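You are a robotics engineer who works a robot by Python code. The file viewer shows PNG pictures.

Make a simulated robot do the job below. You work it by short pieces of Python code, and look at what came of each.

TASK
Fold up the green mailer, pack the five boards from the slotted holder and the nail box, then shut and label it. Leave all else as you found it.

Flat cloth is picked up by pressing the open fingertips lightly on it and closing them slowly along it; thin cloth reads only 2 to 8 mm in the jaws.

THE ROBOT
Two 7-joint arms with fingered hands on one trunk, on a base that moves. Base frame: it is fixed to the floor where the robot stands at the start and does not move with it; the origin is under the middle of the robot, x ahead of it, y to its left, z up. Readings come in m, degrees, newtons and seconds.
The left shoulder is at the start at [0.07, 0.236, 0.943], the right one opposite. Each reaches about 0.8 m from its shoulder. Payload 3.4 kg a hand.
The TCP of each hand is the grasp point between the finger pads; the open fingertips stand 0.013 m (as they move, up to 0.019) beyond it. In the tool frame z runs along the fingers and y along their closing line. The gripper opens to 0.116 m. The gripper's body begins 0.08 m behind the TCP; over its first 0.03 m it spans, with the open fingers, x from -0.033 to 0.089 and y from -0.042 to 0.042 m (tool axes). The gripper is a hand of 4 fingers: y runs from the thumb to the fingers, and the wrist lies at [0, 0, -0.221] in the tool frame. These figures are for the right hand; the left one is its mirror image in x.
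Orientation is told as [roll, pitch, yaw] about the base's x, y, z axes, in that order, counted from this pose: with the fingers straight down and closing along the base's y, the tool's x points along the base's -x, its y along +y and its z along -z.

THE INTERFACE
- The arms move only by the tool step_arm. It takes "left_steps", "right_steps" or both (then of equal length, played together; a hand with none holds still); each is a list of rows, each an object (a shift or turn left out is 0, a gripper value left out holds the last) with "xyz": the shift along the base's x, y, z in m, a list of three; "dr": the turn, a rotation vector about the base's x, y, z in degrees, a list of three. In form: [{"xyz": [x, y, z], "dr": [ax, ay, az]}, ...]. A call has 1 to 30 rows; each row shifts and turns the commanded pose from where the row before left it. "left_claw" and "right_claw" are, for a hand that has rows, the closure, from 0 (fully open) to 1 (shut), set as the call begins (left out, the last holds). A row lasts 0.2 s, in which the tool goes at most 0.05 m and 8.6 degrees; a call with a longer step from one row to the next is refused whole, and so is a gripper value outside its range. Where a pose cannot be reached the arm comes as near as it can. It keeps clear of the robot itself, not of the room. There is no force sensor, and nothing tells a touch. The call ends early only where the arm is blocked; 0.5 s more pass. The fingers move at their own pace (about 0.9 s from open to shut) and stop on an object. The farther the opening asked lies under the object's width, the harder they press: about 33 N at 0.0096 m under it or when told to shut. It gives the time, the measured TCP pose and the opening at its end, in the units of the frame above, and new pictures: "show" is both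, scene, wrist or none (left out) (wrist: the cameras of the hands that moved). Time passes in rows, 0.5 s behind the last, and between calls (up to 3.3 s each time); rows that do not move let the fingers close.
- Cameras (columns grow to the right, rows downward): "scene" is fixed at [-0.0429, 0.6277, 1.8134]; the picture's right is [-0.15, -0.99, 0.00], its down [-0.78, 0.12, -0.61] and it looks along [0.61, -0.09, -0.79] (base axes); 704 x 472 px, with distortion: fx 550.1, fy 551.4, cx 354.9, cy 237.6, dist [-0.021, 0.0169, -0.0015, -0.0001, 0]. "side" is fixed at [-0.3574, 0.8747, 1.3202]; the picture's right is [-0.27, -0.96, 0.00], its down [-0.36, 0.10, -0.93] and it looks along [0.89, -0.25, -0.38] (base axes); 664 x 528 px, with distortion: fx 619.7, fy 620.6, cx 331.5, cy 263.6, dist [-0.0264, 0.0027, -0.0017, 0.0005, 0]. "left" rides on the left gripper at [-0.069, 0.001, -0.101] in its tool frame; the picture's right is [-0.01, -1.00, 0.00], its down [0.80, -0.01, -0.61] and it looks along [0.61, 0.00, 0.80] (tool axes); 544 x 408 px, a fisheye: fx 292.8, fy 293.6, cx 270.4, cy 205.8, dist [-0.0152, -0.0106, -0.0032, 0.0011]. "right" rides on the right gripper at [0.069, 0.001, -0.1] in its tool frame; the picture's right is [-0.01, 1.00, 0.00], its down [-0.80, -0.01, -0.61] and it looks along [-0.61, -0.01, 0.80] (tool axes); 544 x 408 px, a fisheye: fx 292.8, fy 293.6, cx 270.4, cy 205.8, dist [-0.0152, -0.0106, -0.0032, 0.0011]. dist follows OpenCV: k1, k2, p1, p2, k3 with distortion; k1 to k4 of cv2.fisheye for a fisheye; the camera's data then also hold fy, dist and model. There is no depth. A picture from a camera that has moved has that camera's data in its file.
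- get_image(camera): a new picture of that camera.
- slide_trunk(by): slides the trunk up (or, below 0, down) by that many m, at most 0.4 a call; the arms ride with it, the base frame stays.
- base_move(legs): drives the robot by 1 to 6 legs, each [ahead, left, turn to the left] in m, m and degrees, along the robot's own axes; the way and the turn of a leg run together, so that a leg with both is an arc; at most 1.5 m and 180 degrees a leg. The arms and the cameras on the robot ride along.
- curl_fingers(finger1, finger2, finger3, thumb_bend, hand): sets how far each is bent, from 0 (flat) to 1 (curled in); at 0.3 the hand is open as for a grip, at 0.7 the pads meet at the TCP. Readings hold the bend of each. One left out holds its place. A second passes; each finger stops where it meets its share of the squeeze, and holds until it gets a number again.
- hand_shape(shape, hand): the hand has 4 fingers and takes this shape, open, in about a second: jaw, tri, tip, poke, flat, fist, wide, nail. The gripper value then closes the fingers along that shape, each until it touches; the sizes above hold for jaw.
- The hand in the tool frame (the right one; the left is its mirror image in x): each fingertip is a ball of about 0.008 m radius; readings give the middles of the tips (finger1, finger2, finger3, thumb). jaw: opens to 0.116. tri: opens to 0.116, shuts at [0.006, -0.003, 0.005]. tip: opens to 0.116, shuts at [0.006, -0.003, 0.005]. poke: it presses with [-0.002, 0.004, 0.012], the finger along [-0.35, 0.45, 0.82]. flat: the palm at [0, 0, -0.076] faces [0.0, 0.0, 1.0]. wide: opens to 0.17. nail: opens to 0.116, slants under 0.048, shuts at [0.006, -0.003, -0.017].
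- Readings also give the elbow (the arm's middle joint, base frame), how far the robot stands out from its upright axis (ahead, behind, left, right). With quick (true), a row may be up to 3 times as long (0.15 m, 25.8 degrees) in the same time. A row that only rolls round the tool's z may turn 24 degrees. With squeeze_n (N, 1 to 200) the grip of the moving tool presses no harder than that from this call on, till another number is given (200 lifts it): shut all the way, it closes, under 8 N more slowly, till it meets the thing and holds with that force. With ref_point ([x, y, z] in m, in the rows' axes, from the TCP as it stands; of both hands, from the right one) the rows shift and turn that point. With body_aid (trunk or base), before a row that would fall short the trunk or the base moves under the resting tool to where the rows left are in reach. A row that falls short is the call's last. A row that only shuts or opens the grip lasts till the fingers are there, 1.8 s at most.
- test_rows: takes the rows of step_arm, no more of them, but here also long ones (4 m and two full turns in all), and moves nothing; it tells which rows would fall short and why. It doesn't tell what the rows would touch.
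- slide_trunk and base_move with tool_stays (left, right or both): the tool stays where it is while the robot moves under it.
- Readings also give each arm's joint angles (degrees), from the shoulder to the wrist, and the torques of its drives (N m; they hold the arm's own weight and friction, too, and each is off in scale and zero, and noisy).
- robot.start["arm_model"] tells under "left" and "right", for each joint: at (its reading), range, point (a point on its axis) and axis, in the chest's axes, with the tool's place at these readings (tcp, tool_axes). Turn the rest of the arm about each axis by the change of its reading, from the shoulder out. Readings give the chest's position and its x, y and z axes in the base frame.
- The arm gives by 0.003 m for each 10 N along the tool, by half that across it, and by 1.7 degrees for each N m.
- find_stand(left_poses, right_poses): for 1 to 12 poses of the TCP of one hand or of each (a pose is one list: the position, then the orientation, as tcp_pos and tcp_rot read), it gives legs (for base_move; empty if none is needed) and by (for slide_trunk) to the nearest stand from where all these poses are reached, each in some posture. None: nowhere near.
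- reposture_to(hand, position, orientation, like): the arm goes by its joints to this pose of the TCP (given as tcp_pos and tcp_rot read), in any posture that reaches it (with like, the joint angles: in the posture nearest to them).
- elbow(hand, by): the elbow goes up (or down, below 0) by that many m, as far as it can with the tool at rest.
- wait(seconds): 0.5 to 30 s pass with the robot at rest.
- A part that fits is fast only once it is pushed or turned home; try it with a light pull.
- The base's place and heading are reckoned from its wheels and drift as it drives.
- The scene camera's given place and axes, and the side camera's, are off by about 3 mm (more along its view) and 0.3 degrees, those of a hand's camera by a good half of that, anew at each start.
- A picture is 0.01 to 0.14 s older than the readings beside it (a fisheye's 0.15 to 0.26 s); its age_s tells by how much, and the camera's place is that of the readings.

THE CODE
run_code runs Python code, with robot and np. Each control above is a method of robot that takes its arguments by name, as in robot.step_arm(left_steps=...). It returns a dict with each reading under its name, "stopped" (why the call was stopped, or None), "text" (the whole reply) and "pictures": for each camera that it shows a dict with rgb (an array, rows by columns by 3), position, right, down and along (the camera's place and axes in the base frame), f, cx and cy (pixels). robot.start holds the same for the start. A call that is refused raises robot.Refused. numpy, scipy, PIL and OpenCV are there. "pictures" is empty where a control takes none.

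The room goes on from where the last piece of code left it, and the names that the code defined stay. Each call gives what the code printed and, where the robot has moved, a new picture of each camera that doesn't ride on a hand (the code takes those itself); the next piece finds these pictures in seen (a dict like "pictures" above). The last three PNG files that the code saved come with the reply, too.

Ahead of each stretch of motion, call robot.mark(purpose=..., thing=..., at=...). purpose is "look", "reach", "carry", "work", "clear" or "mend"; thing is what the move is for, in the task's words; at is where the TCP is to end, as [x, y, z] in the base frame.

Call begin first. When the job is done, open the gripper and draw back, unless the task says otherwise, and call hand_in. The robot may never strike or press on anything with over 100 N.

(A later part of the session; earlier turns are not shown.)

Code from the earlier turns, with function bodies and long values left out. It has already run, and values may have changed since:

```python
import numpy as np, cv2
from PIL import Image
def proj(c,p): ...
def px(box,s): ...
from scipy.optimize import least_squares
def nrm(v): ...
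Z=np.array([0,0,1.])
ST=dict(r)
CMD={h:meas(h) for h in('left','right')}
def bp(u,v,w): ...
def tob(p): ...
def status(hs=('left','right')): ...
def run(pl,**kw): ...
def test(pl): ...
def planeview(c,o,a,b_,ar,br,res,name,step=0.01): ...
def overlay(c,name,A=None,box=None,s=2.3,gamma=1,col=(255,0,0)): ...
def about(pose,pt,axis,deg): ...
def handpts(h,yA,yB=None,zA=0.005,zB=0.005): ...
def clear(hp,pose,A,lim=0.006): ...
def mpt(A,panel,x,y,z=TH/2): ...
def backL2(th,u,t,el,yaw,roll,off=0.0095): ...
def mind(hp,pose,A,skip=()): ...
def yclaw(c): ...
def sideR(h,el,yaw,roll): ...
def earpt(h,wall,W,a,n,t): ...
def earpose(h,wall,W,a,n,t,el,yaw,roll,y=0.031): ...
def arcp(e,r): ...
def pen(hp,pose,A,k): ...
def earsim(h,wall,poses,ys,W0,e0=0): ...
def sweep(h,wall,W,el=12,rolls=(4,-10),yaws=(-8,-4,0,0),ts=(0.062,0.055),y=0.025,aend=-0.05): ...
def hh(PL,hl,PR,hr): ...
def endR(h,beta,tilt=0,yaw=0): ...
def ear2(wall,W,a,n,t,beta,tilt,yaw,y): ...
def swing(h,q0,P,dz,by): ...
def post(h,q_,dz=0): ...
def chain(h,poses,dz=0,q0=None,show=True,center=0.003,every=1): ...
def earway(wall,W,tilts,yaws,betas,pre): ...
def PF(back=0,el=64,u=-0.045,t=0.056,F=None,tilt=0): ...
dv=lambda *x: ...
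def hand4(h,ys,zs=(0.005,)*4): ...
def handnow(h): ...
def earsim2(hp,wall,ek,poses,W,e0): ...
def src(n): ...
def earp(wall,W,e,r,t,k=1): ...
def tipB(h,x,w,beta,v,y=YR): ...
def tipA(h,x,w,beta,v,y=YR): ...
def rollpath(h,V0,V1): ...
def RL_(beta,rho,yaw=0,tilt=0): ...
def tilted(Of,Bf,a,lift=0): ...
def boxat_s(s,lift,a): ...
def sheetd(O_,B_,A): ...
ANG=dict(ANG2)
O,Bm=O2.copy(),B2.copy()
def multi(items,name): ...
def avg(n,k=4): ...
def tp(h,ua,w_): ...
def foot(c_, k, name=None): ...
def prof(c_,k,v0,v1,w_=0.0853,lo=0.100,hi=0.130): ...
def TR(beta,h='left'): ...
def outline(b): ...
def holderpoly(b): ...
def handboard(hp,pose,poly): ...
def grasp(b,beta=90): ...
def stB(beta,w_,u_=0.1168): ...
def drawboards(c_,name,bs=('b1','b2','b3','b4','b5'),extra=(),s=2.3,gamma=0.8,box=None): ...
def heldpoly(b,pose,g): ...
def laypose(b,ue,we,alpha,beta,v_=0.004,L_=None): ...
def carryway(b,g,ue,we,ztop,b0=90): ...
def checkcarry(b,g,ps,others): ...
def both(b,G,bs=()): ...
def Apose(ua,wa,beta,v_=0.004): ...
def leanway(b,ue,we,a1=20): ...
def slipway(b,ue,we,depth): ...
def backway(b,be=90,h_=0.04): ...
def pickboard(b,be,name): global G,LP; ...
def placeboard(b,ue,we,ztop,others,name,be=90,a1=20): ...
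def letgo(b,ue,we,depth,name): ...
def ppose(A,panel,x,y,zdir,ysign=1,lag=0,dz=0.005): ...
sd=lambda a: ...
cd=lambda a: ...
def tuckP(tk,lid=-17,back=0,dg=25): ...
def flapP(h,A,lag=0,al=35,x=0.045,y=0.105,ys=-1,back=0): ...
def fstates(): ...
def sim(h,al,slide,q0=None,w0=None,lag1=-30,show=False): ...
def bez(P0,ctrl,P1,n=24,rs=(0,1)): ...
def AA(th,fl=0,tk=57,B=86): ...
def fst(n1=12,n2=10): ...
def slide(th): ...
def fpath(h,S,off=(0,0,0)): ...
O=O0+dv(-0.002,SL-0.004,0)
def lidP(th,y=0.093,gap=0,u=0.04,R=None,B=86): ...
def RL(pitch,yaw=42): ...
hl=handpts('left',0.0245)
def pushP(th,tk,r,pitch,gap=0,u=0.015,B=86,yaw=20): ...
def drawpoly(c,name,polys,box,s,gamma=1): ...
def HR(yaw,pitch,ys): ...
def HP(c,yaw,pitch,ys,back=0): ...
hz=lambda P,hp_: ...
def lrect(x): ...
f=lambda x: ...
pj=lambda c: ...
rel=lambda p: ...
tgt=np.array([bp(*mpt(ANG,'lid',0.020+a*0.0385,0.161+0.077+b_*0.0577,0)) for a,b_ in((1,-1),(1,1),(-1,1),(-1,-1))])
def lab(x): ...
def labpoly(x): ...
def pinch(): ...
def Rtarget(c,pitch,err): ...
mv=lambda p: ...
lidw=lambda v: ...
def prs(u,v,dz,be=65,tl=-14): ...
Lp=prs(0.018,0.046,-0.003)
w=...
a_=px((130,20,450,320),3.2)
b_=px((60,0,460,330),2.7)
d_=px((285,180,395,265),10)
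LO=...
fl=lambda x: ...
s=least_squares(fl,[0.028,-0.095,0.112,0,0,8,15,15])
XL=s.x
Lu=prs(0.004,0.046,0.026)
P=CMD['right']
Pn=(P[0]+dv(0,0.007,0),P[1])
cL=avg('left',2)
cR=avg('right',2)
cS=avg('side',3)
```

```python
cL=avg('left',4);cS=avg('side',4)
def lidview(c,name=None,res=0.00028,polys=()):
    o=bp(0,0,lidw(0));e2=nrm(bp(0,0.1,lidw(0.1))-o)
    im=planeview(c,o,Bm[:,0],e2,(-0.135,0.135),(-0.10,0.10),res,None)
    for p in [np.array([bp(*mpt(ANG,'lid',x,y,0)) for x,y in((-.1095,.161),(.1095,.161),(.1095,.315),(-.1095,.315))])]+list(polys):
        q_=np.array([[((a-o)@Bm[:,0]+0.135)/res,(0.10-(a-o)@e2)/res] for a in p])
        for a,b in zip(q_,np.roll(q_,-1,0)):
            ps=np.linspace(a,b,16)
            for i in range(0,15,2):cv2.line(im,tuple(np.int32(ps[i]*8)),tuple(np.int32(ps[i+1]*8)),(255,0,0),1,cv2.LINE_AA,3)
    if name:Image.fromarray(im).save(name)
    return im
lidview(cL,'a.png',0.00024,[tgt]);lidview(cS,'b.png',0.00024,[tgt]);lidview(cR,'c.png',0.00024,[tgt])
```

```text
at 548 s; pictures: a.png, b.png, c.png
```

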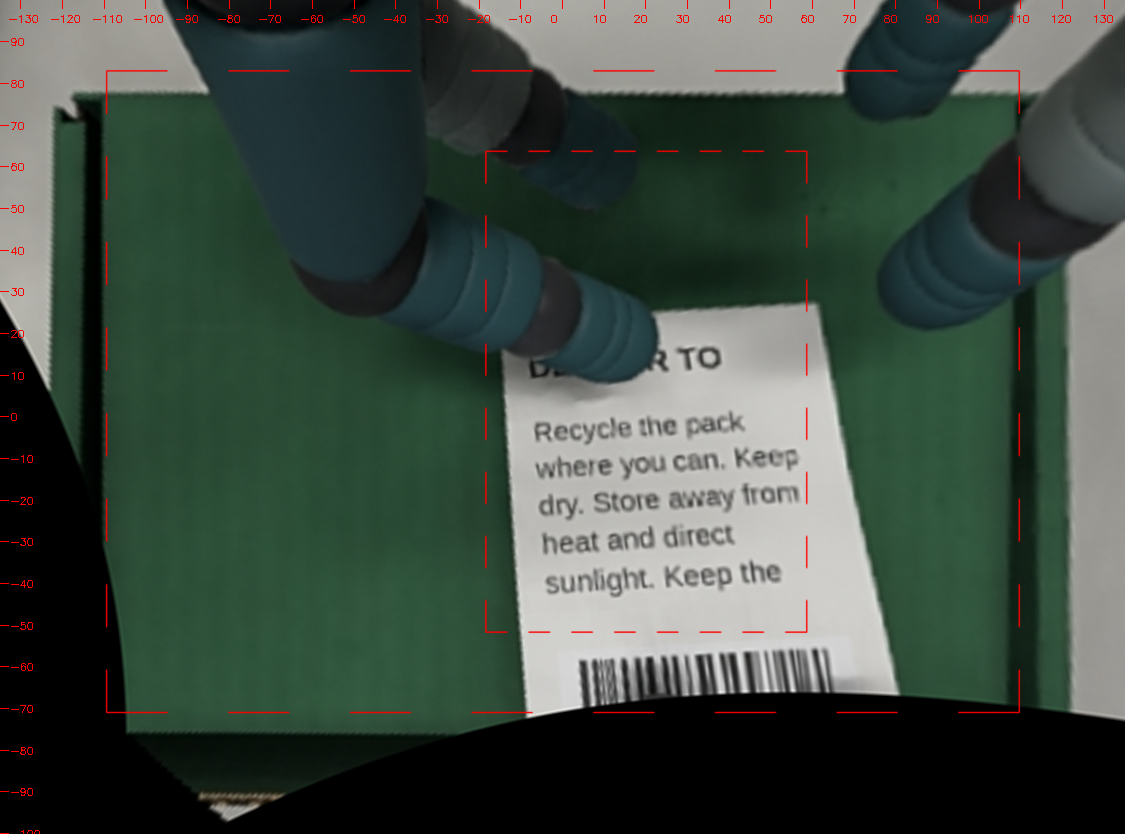

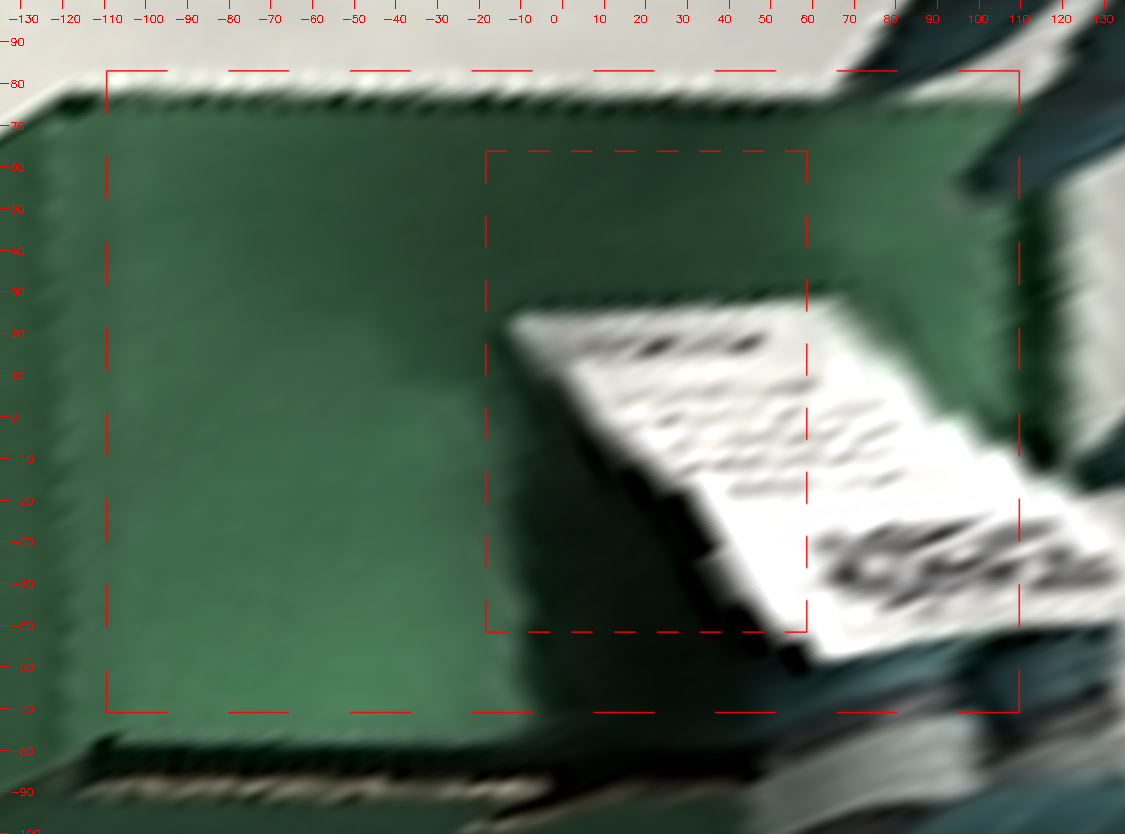

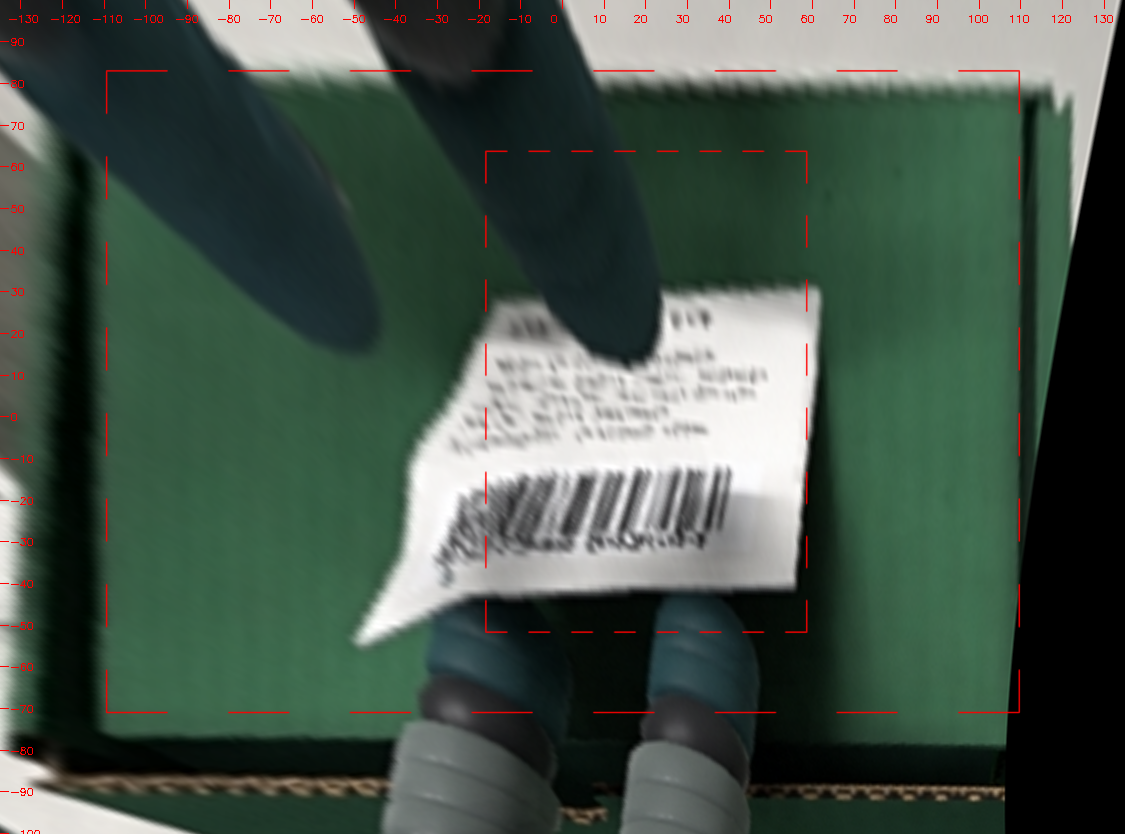

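```python
cR=avg('right',6);cS=avg('side',8);cC=avg('scene',6)
drawpoly(cR,'a.png',[],(240,90,360,275),6,0.55);drawpoly(cS,'b.png',[],(350,212,405,248),20,0.9);drawpoly(cC,'c.png',[],(322,150,392,205),15,0.9)
```

```text
at 548 s; pictures: a.png, b.png, c.png
```

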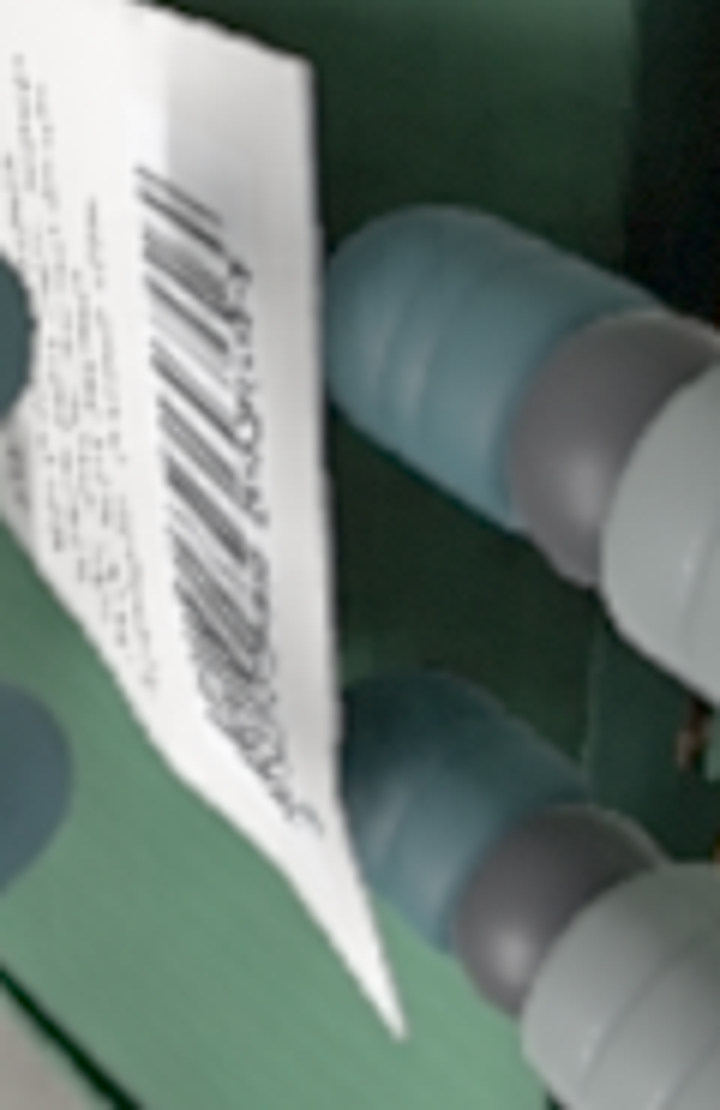

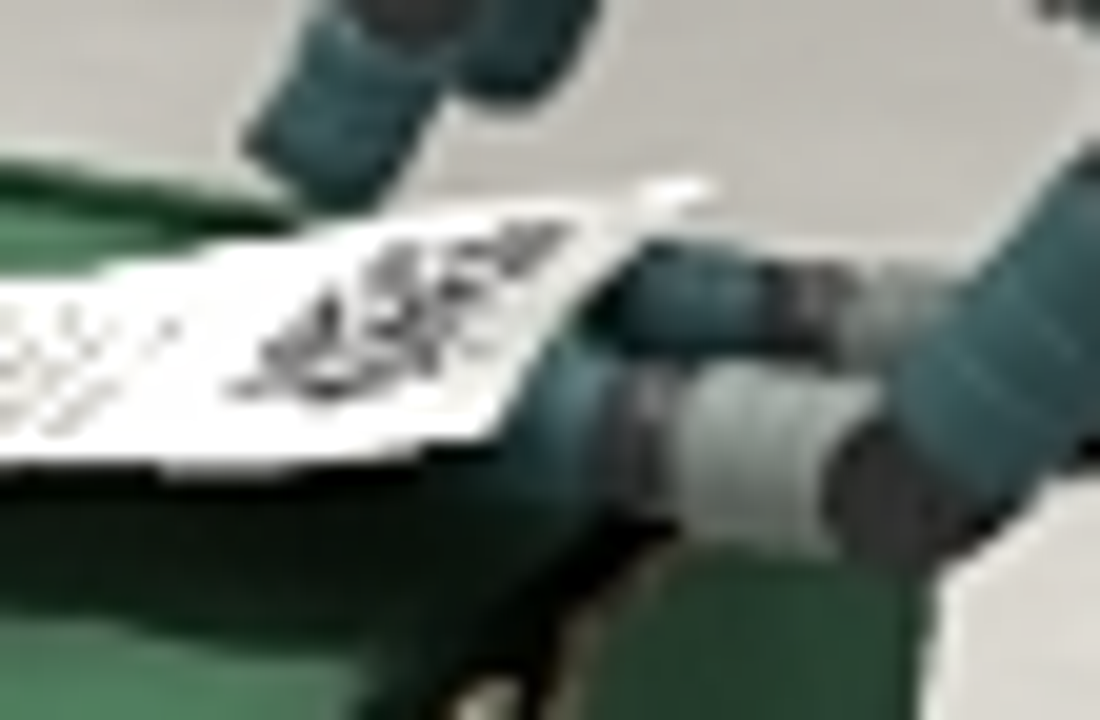

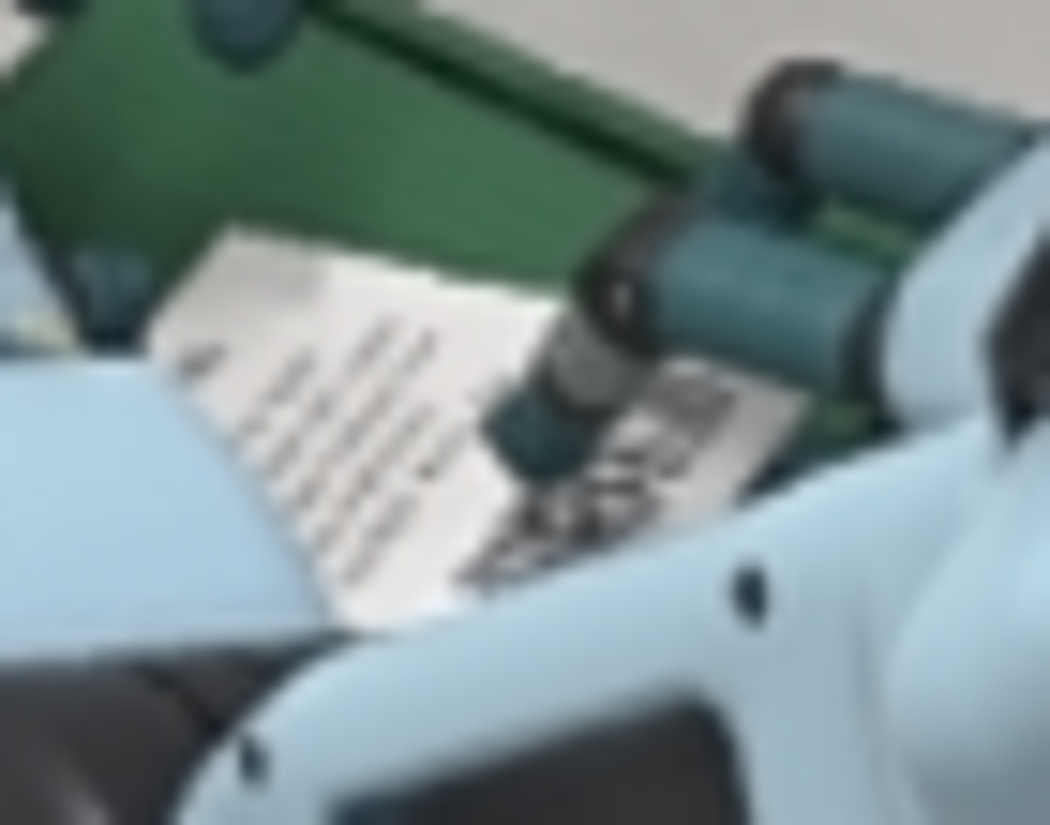

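```python
fe=bp(0.0235,0.0253,0.084);P=CMD['right']
w=[]
for t in (0.12,0.32,0.56,0.8,1.0):
    Q_=about(P,fe,Z,-2.7*t);w.append((Q_[0]+dv(-0.0043,0.0327,0)*t,Q_[1]))
# the lid has shifted by (-1,-5.3) mm
O=O+dv(-0.001,-0.0053,0)
print(clear(handpts('right',0.0167),(w[-1][0]+dv(0,0,-0.003),w[-1][1]),dict(ANG,F=84),0.02),hh(CMD['left'],hl,w[-1],handpts('right',0.0167)))
tgt=np.array([bp(*mpt(ANG,'lid',0.020+a*0.038,0.161+0.077+b_*0.0572,0)) for a,b_ in((1,-1),(1,1),(-1,1),(-1,-1))])
robot.mark(purpose='mend',thing='slide the label back to its place on the lid',at=[float(x) for x in w[-1][0]])
run({'right':w});status(('right',))
cL=avg('left',3);cR=avg('right',3);cS=avg('side',3)
lidview(cL,'a.png',0.00024,[tgt]);drawpoly(cR,'b.png',[tgt],(130,20,450,320),3.2,0.8);drawpoly(cS,'c.png',[tgt],(295,190,405,265),10,1.0)
```

```text
F/f2dist 9, lid/f2dist 13, tuck/f2dist 13 thtip-f3tip 20
right tcp [ 0.0234 -0.0368  0.1196] err mm [ 0.  -0.9 -3.9] deg 0.6 open 0.0189 bend [0.64, 0.64, 0.64, 0.63] q [ 18  25 -87 114 -36 -98 -84] elbow [0.61 0.68 1.07]
   tips [[(41.3), (-44.0), (103.8)], [(3.8), (-41.6), (103.8)], [(6.0), (-22.0), (129.8)], [(42.7), (-26.3), (131.4)]]
at 550 s; pictures: scene, side, a.png, b.png, c.png
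```

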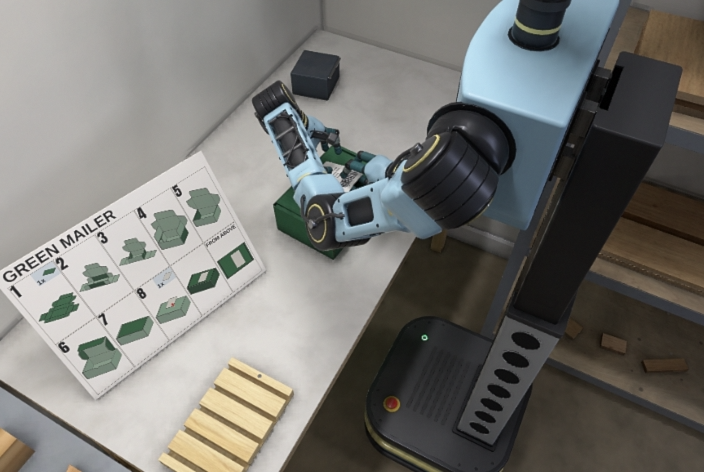

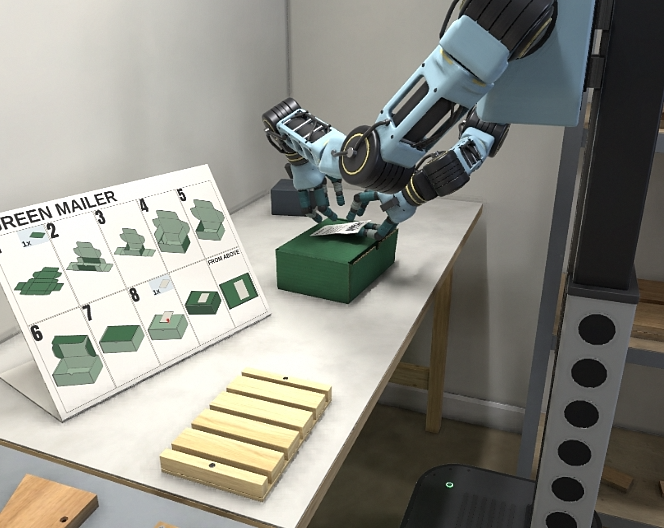

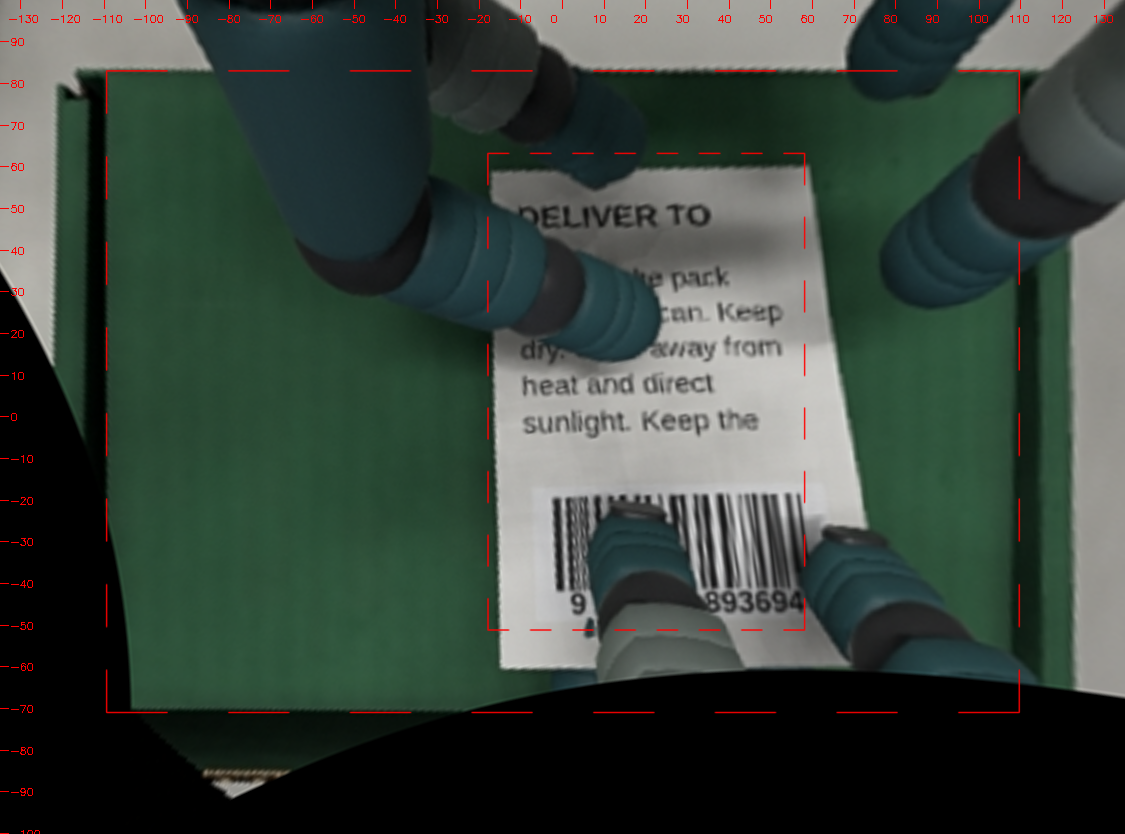

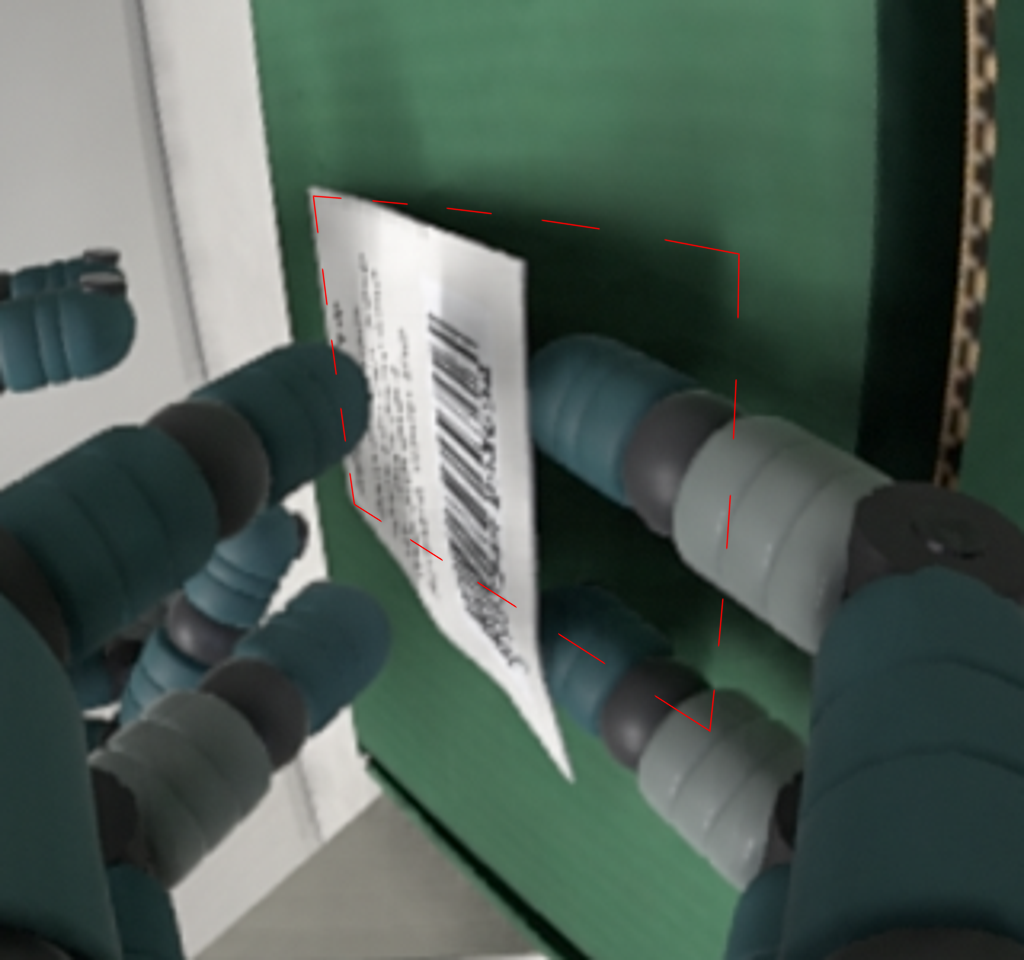

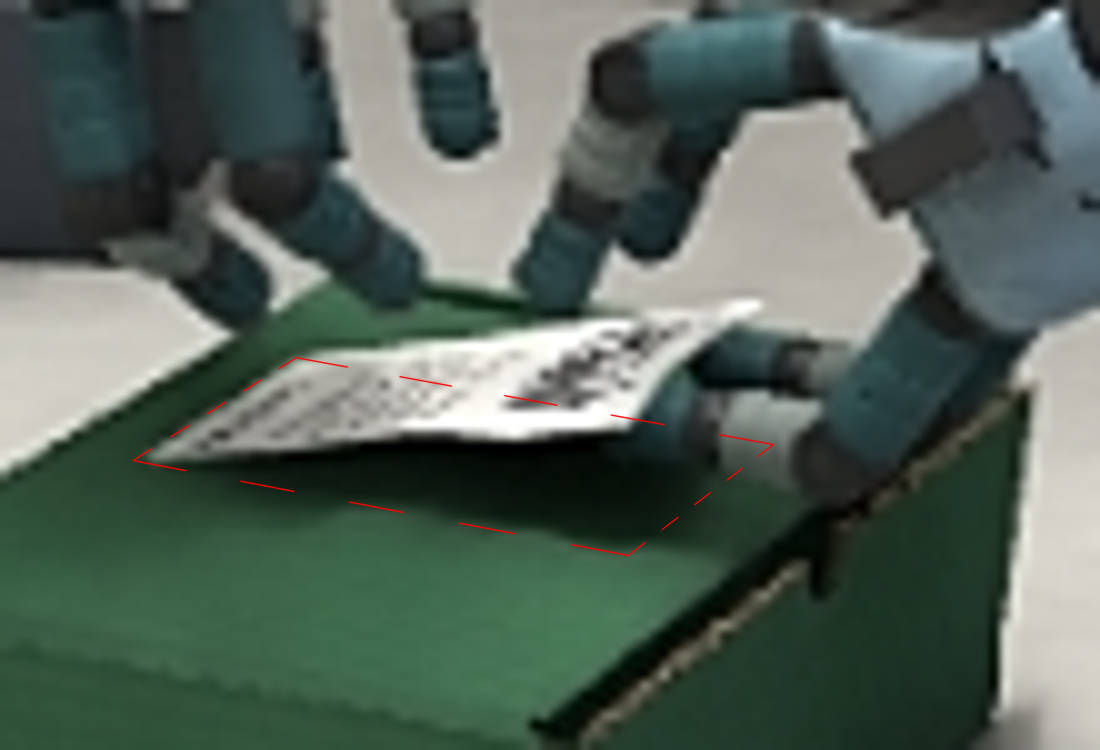

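```python
h85=handpts('right',0.0167);P=CMD['right'];Pn=(P[0]+dv(-0.001,0.0045,-0.002),P[1]);Pm=(Pn[0]+dv(0,0,-0.003),Pn[1])
for be in(65,55,45):
  for tl in(-14,-8,-4,0):
    Lp=prs(0.018,0.047,-0.001,be,tl);print(be,tl,hh(Lp,hl,Pm,h85),clear(hl,Lp,ANG,0.004))
print(ST['left_joint torques'] if 'left_joint torques' in ST else [k for k in ST])
```

```text
65 -14 thdist-f3tip 16 lid/f3tip -1
65 -8 cam-f3dist 12 lid/f3tip -1
65 -4 cam-f3prox 5 lid/f3tip -1
65 0 cam-f3prox -2 lid/f3tip -1
55 -14 thdist-f3tip 17 lid/f3tip -1
55 -8 cam-f3dist 15 lid/f3tip -1
55 -4 cam-f3prox 9 lid/f3tip -1
55 0 cam-f3prox 4 lid/f3tip -1
45 -14 thdist-f3tip 19 lid/f3tip -1
45 -8 f1tip-thtip 20 lid/f3tip -1
45 -4 f1tip-thtip 17 lid/f3tip -1
45 0 f1dist-thtip 14 lid/f3tip -1
[11.4, -3.82, 1.95, 5.2, 0.44, 0.11, 0.04]
at 550 s; pictures: none, as the robot has not moved
```

```python
Pn=(P[0]+dv(-0.001,0.0045,-0.004),P[1])
LA=[prs(0.012,0.047,0.018,61,-10),prs(0.018,0.047,0.010,57,-6),prs(0.019,0.047,0.004,55,-3),prs(0.019,0.047,-0.001,55,-3),prs(0.019,0.047,-0.006,55,-3)]
LA=[CMD['left']]+LA+[LA[-1]]*2
pl={'left':LA,'right':[(P[0]+dv(-0.0005,0.0025,-0.002),P[1])]+[Pn]*7}
print([hh(a,hl,(b_[0]+dv(0,0,-0.003),b_[1]),h85) for a,b_ in zip(pl['left'],pl['right'])][:6]);chain('left',LA,every=8)
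robot.mark(purpose='work',thing='press the label onto the lid',at=[float(x) for x in LA[-1][0]])
run(pl);status()
cL=avg('left',3);cR=avg('right',3);cS=avg('side',3)
lidview(cL,'a.png',0.00024,[tgt]);drawpoly(cR,'b.png',[tgt],(130,20,450,320),3.2,0.8);drawpoly(cS,'c.png',[tgt],(295,190,405,265),10,1.0)
```

```text
['thtip-f3tip 16', 'thdist-f3tip 10', 'thdist-f3tip 11', 'cam-f3prox 12', 'cam-f3prox 8', 'cam-f3prox 5']
   [0.036 0.029 0.105] [ 25   4 -42  80  50 -78 -56] 0.0 elbow [0.06 0.73 1.08] wrist [0.24 0.97 1.09] 
left tcp [0.035  0.0304 0.1086] err mm [-1.2  1.4  3.2] deg 0.3 open 0.0317 bend [0.59, 0.59, 0.62, 0.59] q [ 23   2 -38  80  46 -80 -57] elbow [0.07 0.72 1.08]
   tips [[(57.8), (11.6), (119.1)], [(56.6), (49.3), (118.1)], [(21.0), (48.4), (93.3)], [(18.6), (10.2), (93.2)]]
right tcp [ 0.022  -0.033   0.1168] err mm [-0.3 -1.6 -2.7] deg 0.5 open 0.0185 bend [0.64, 0.63, 0.64, 0.63] q [ 19  24 -87 112 -35 -96 -84] elbow [0.61 0.68 1.07]
   tips [[(40.0), (-40.1), (101.0)], [(2.2), (-37.0), (99.3)], [(4.7), (-18.2), (127.1)], [(41.3), (-22.6), (128.6)]]
at 552 s; pictures: scene, side, a.png, b.png, c.png
```

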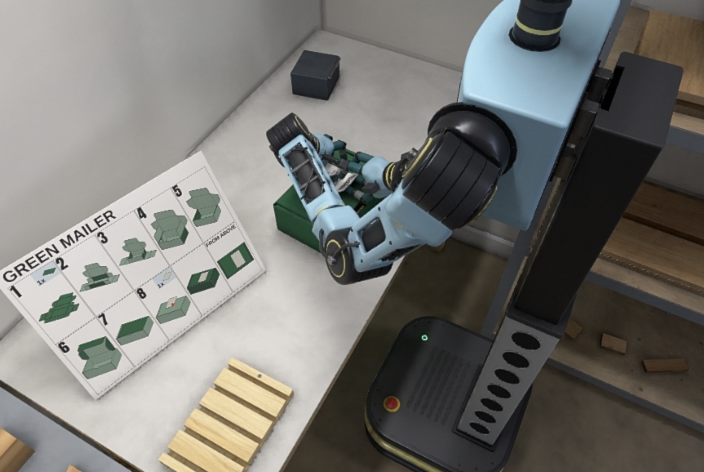

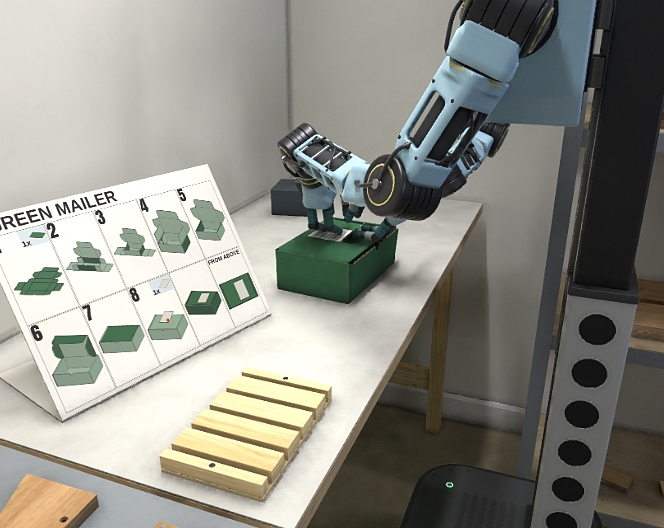

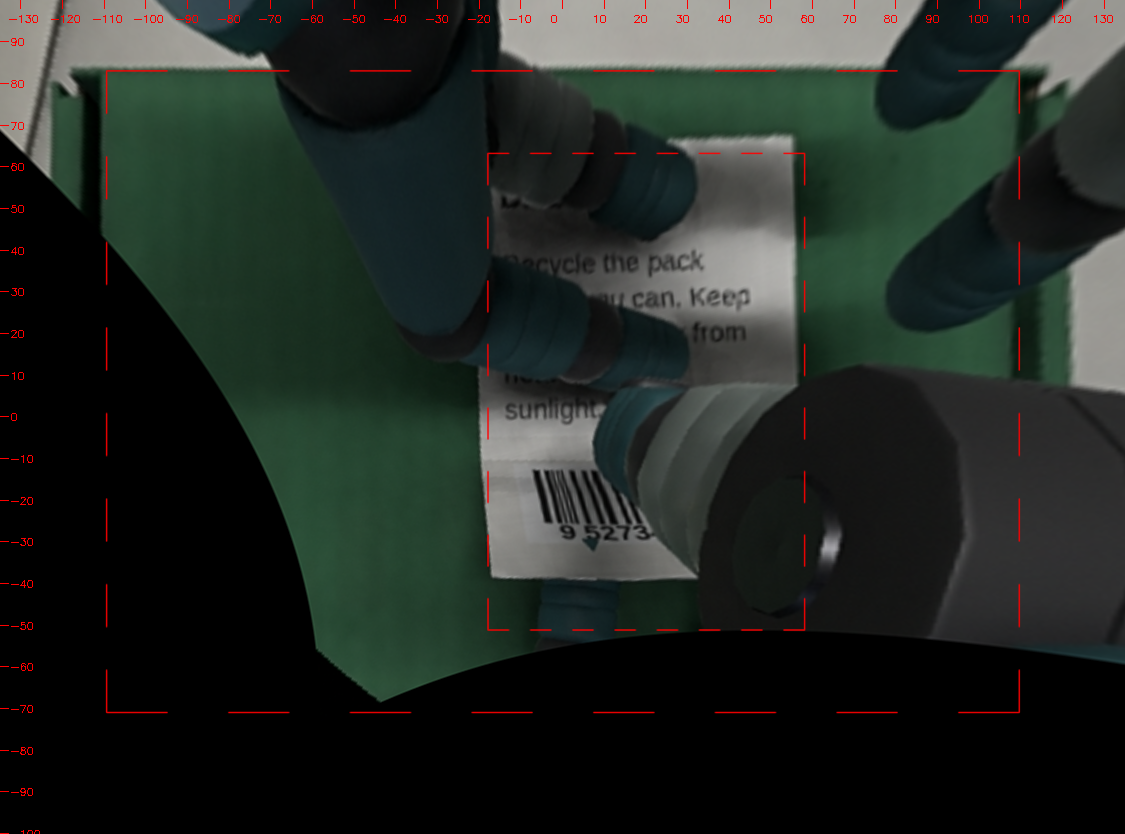

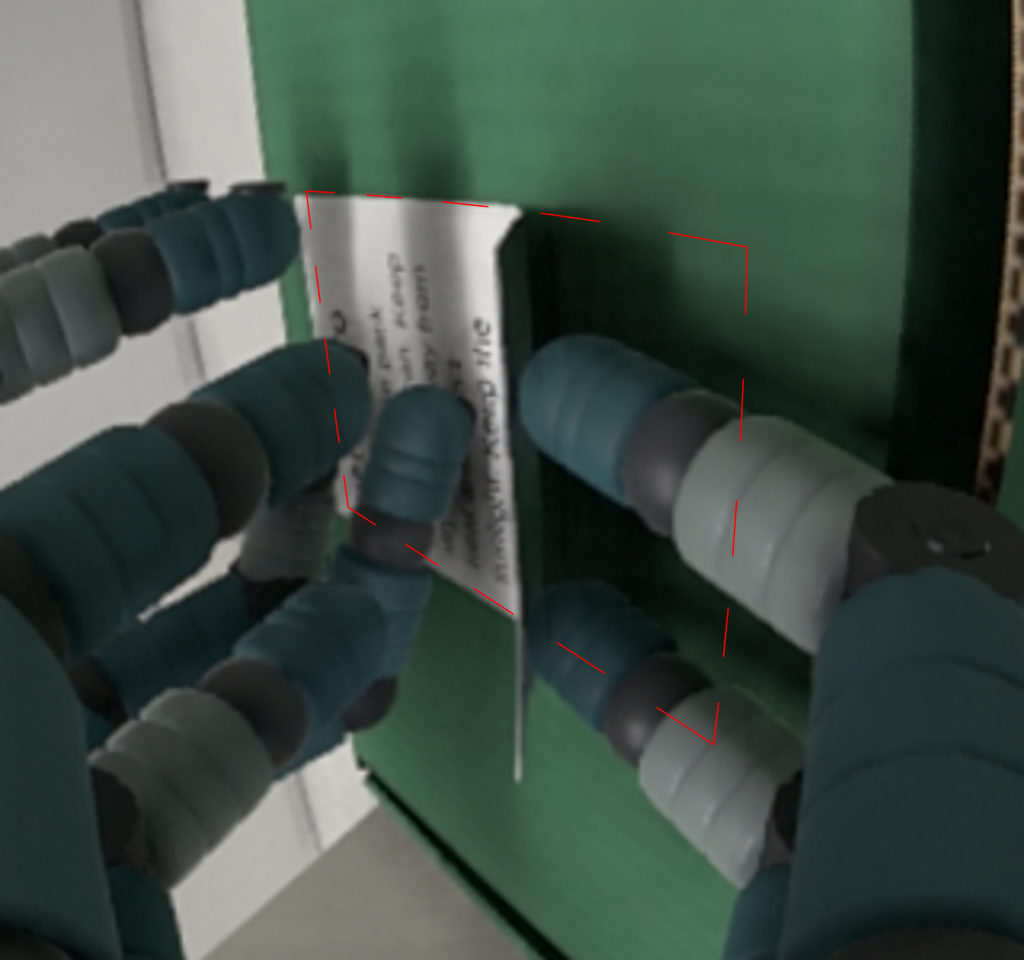

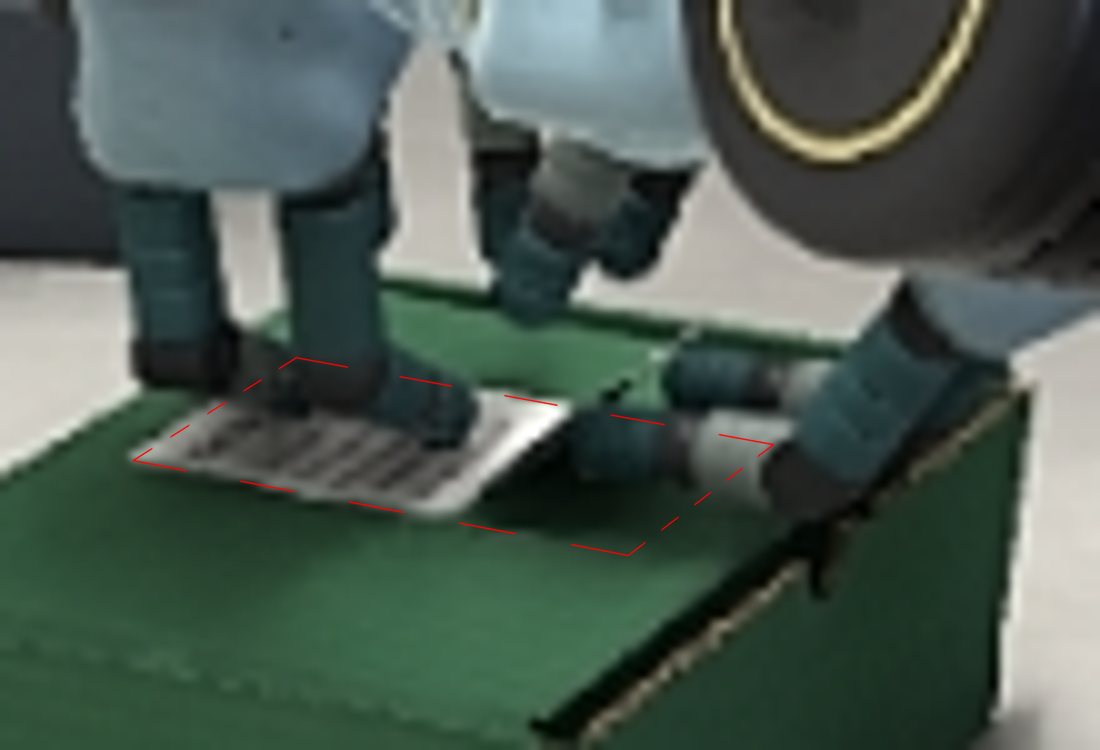

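```python
P=CMD['right'];w=[(P[0]+dv(0,-d,0),P[1]) for d in(0.002,0.0045,0.007)]
robot.mark(purpose='clear',thing='label',at=[float(x) for x in P[0]+dv(0,-0.04,0.008)])
run({'right':w});status()
cL=avg('left',3);cR=avg('right',3);cS=avg('side',3)
lidview(cL,'a.png',0.00024,[tgt]);drawpoly(cR,'b.png',[tgt],(130,20,450,320),3.2,0.8);drawpoly(cS,'c.png',[tgt],(295,190,405,265),10,1.0)
```

```text
left tcp [0.0363 0.0318 0.1096] err mm [0.1 2.9 4.2] deg 0.5 open 0.0316 bend [0.59, 0.59, 0.61, 0.59] q [ 23   2 -38  80  46 -80 -57] elbow [0.07 0.72 1.08]
   tips [[(59.0), (12.9), (120.0)], [(57.8), (50.6), (119.2)], [(20.3), (50.0), (92.6)], [(19.5), (11.3), (92.9)]]
right tcp [ 0.0202 -0.0394  0.1163] err mm [-2.1 -1.  -3.2] deg 0.5 open 0.0181 bend [0.64, 0.64, 0.64, 0.63] q [ 18  24 -87 112 -36 -97 -84] elbow [0.61 0.68 1.07]
   tips [[(38.2), (-46.5), (100.5)], [(0.9), (-42.6), (98.7)], [(2.9), (-24.6), (126.6)], [(39.5), (-29.1), (128.2)]]
at 553 s; pictures: scene, side, a.png, b.png, c.png
```

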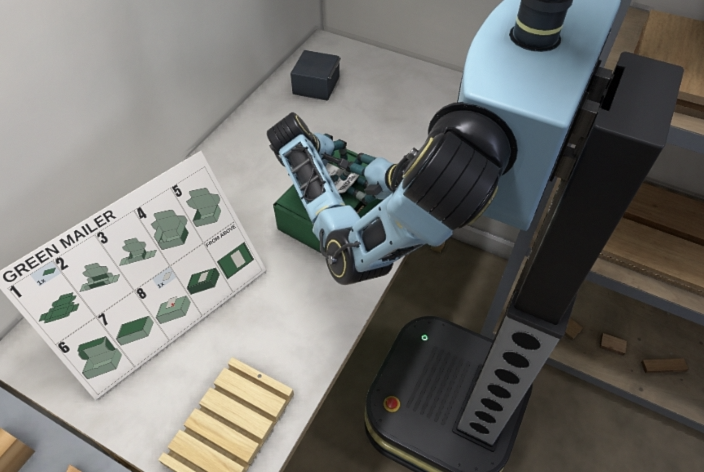

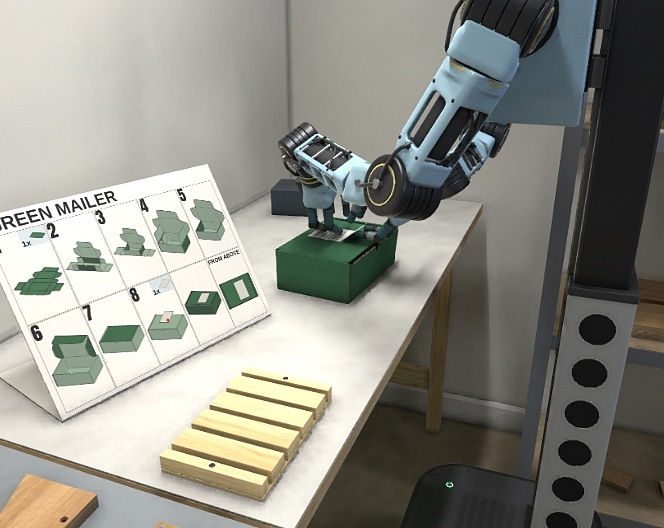

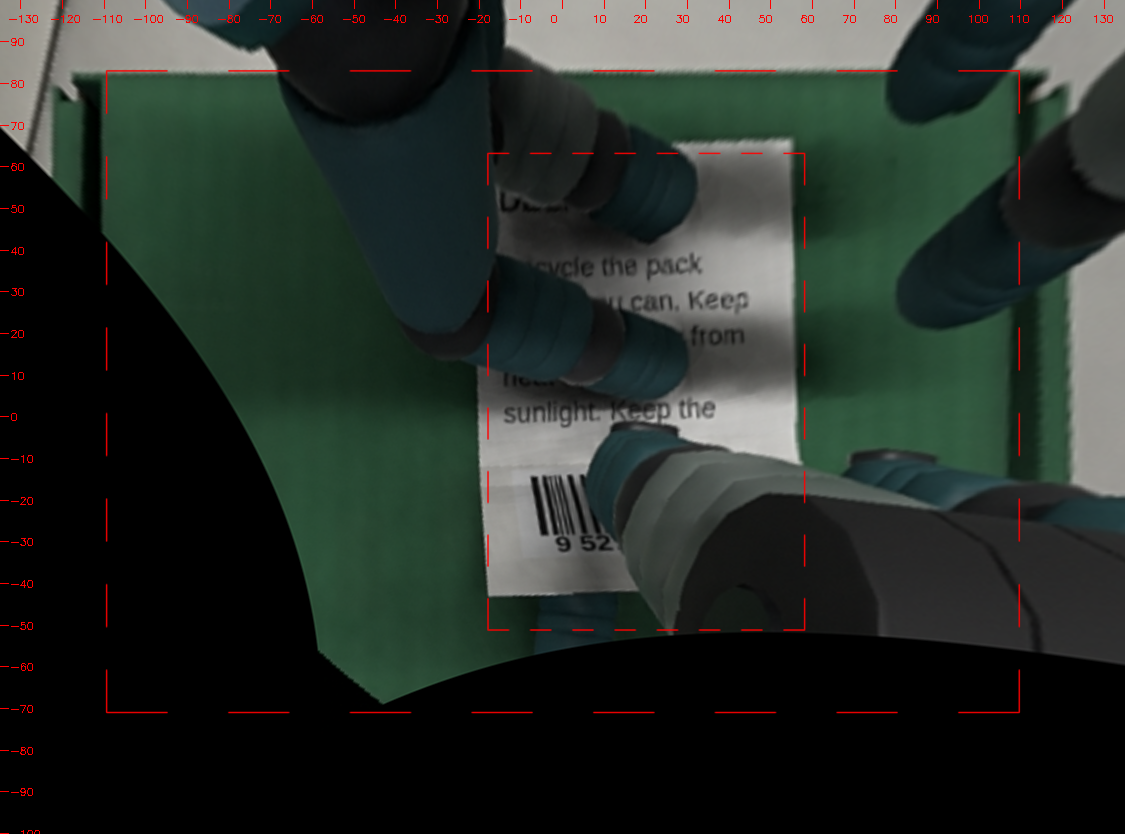

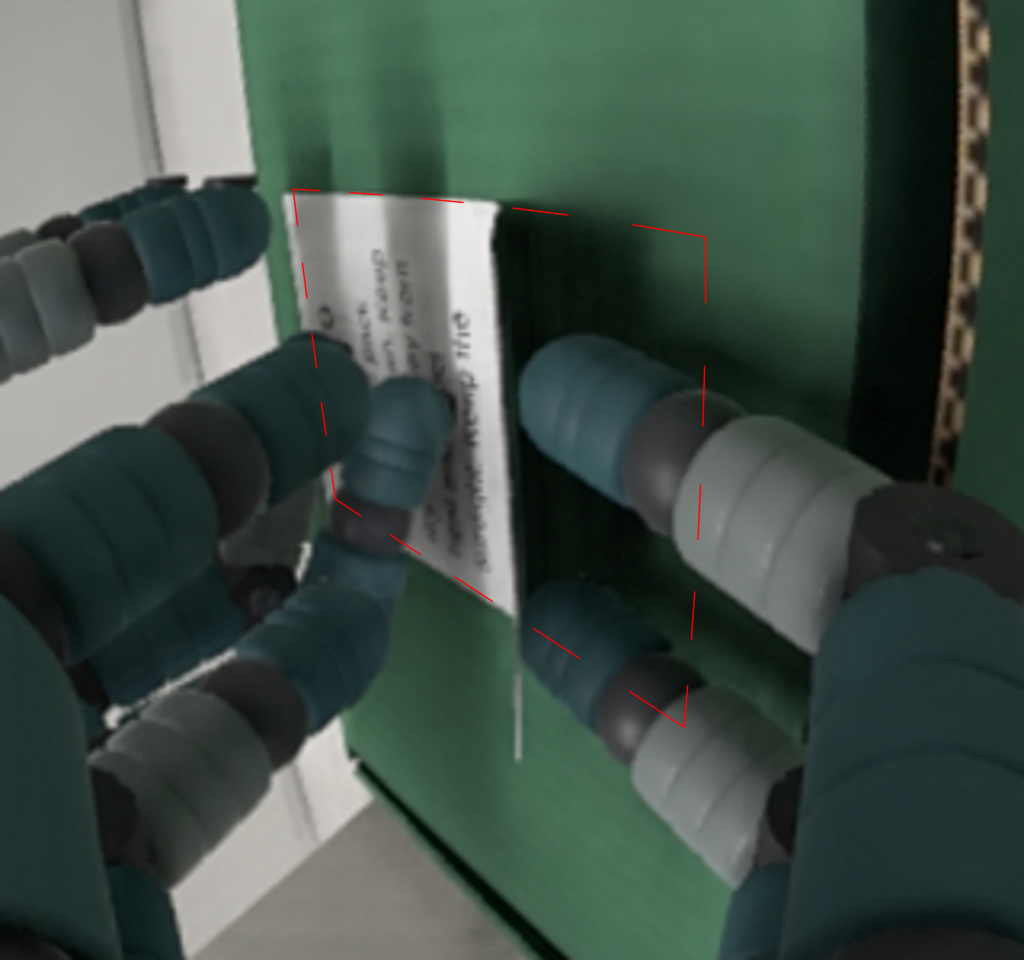

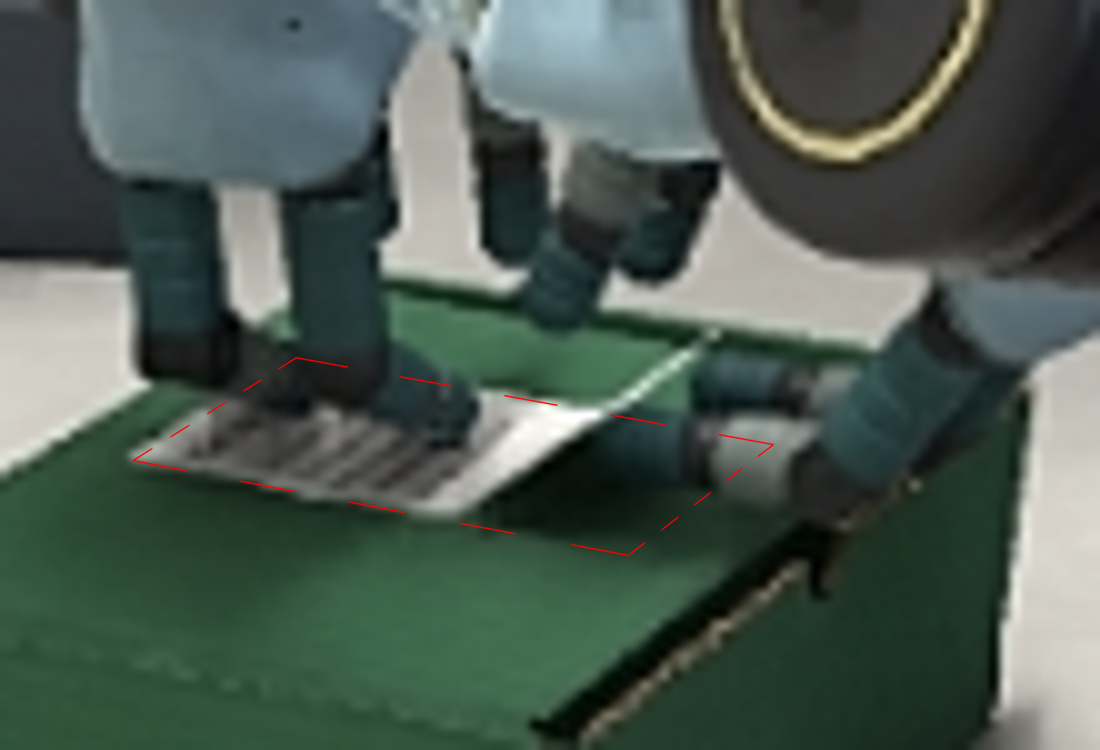

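```python
P=CMD['right'];w=[(P[0]+dv(0,-d,h_),P[1]) for d,h_ in((0.005,0.0005),(0.011,0.0015),(0.019,0.003),(0.030,0.006))]
run({'right':w});status()
cL=avg('left',3);cR=avg('right',3);cS=avg('side',3)
lidview(cL,'a.png',0.00024,[tgt]);drawpoly(cR,'b.png',[tgt],(130,20,450,320),3.2,0.8);drawpoly(cS,'c.png',[tgt],(295,190,405,265),10,1.0)
```

```text
left tcp [0.0347 0.0315 0.1039] err mm [-1.5  2.5 -1.5] deg 0.3 open 0.0272 bend [0.65, 0.65, 0.66, 0.61] q [ 23   2 -38  80  46 -80 -58] elbow [0.06 0.72 1.08]
   tips [[(48.3), (12.5), (112.1)], [(48.4), (50.2), (110.7)], [(23.3), (49.1), (92.7)], [(20.8), (12.5), (91.8)]]
right tcp [ 0.02   -0.0685  0.1225] err mm [-2.3 -0.1 -3. ] deg 0.7 open 0.0184 bend [0.64, 0.64, 0.64, 0.63] q [  16   24  -90  115  -39 -101  -84] elbow [0.61 0.66 1.07]
   tips [[(38.0), (-75.7), (106.7)], [(1.3), (-72.1), (106.2)], [(2.7), (-53.7), (132.7)], [(39.3), (-58.0), (134.3)]]
at 555 s; pictures: scene, side, a.png, b.png, c.png
```

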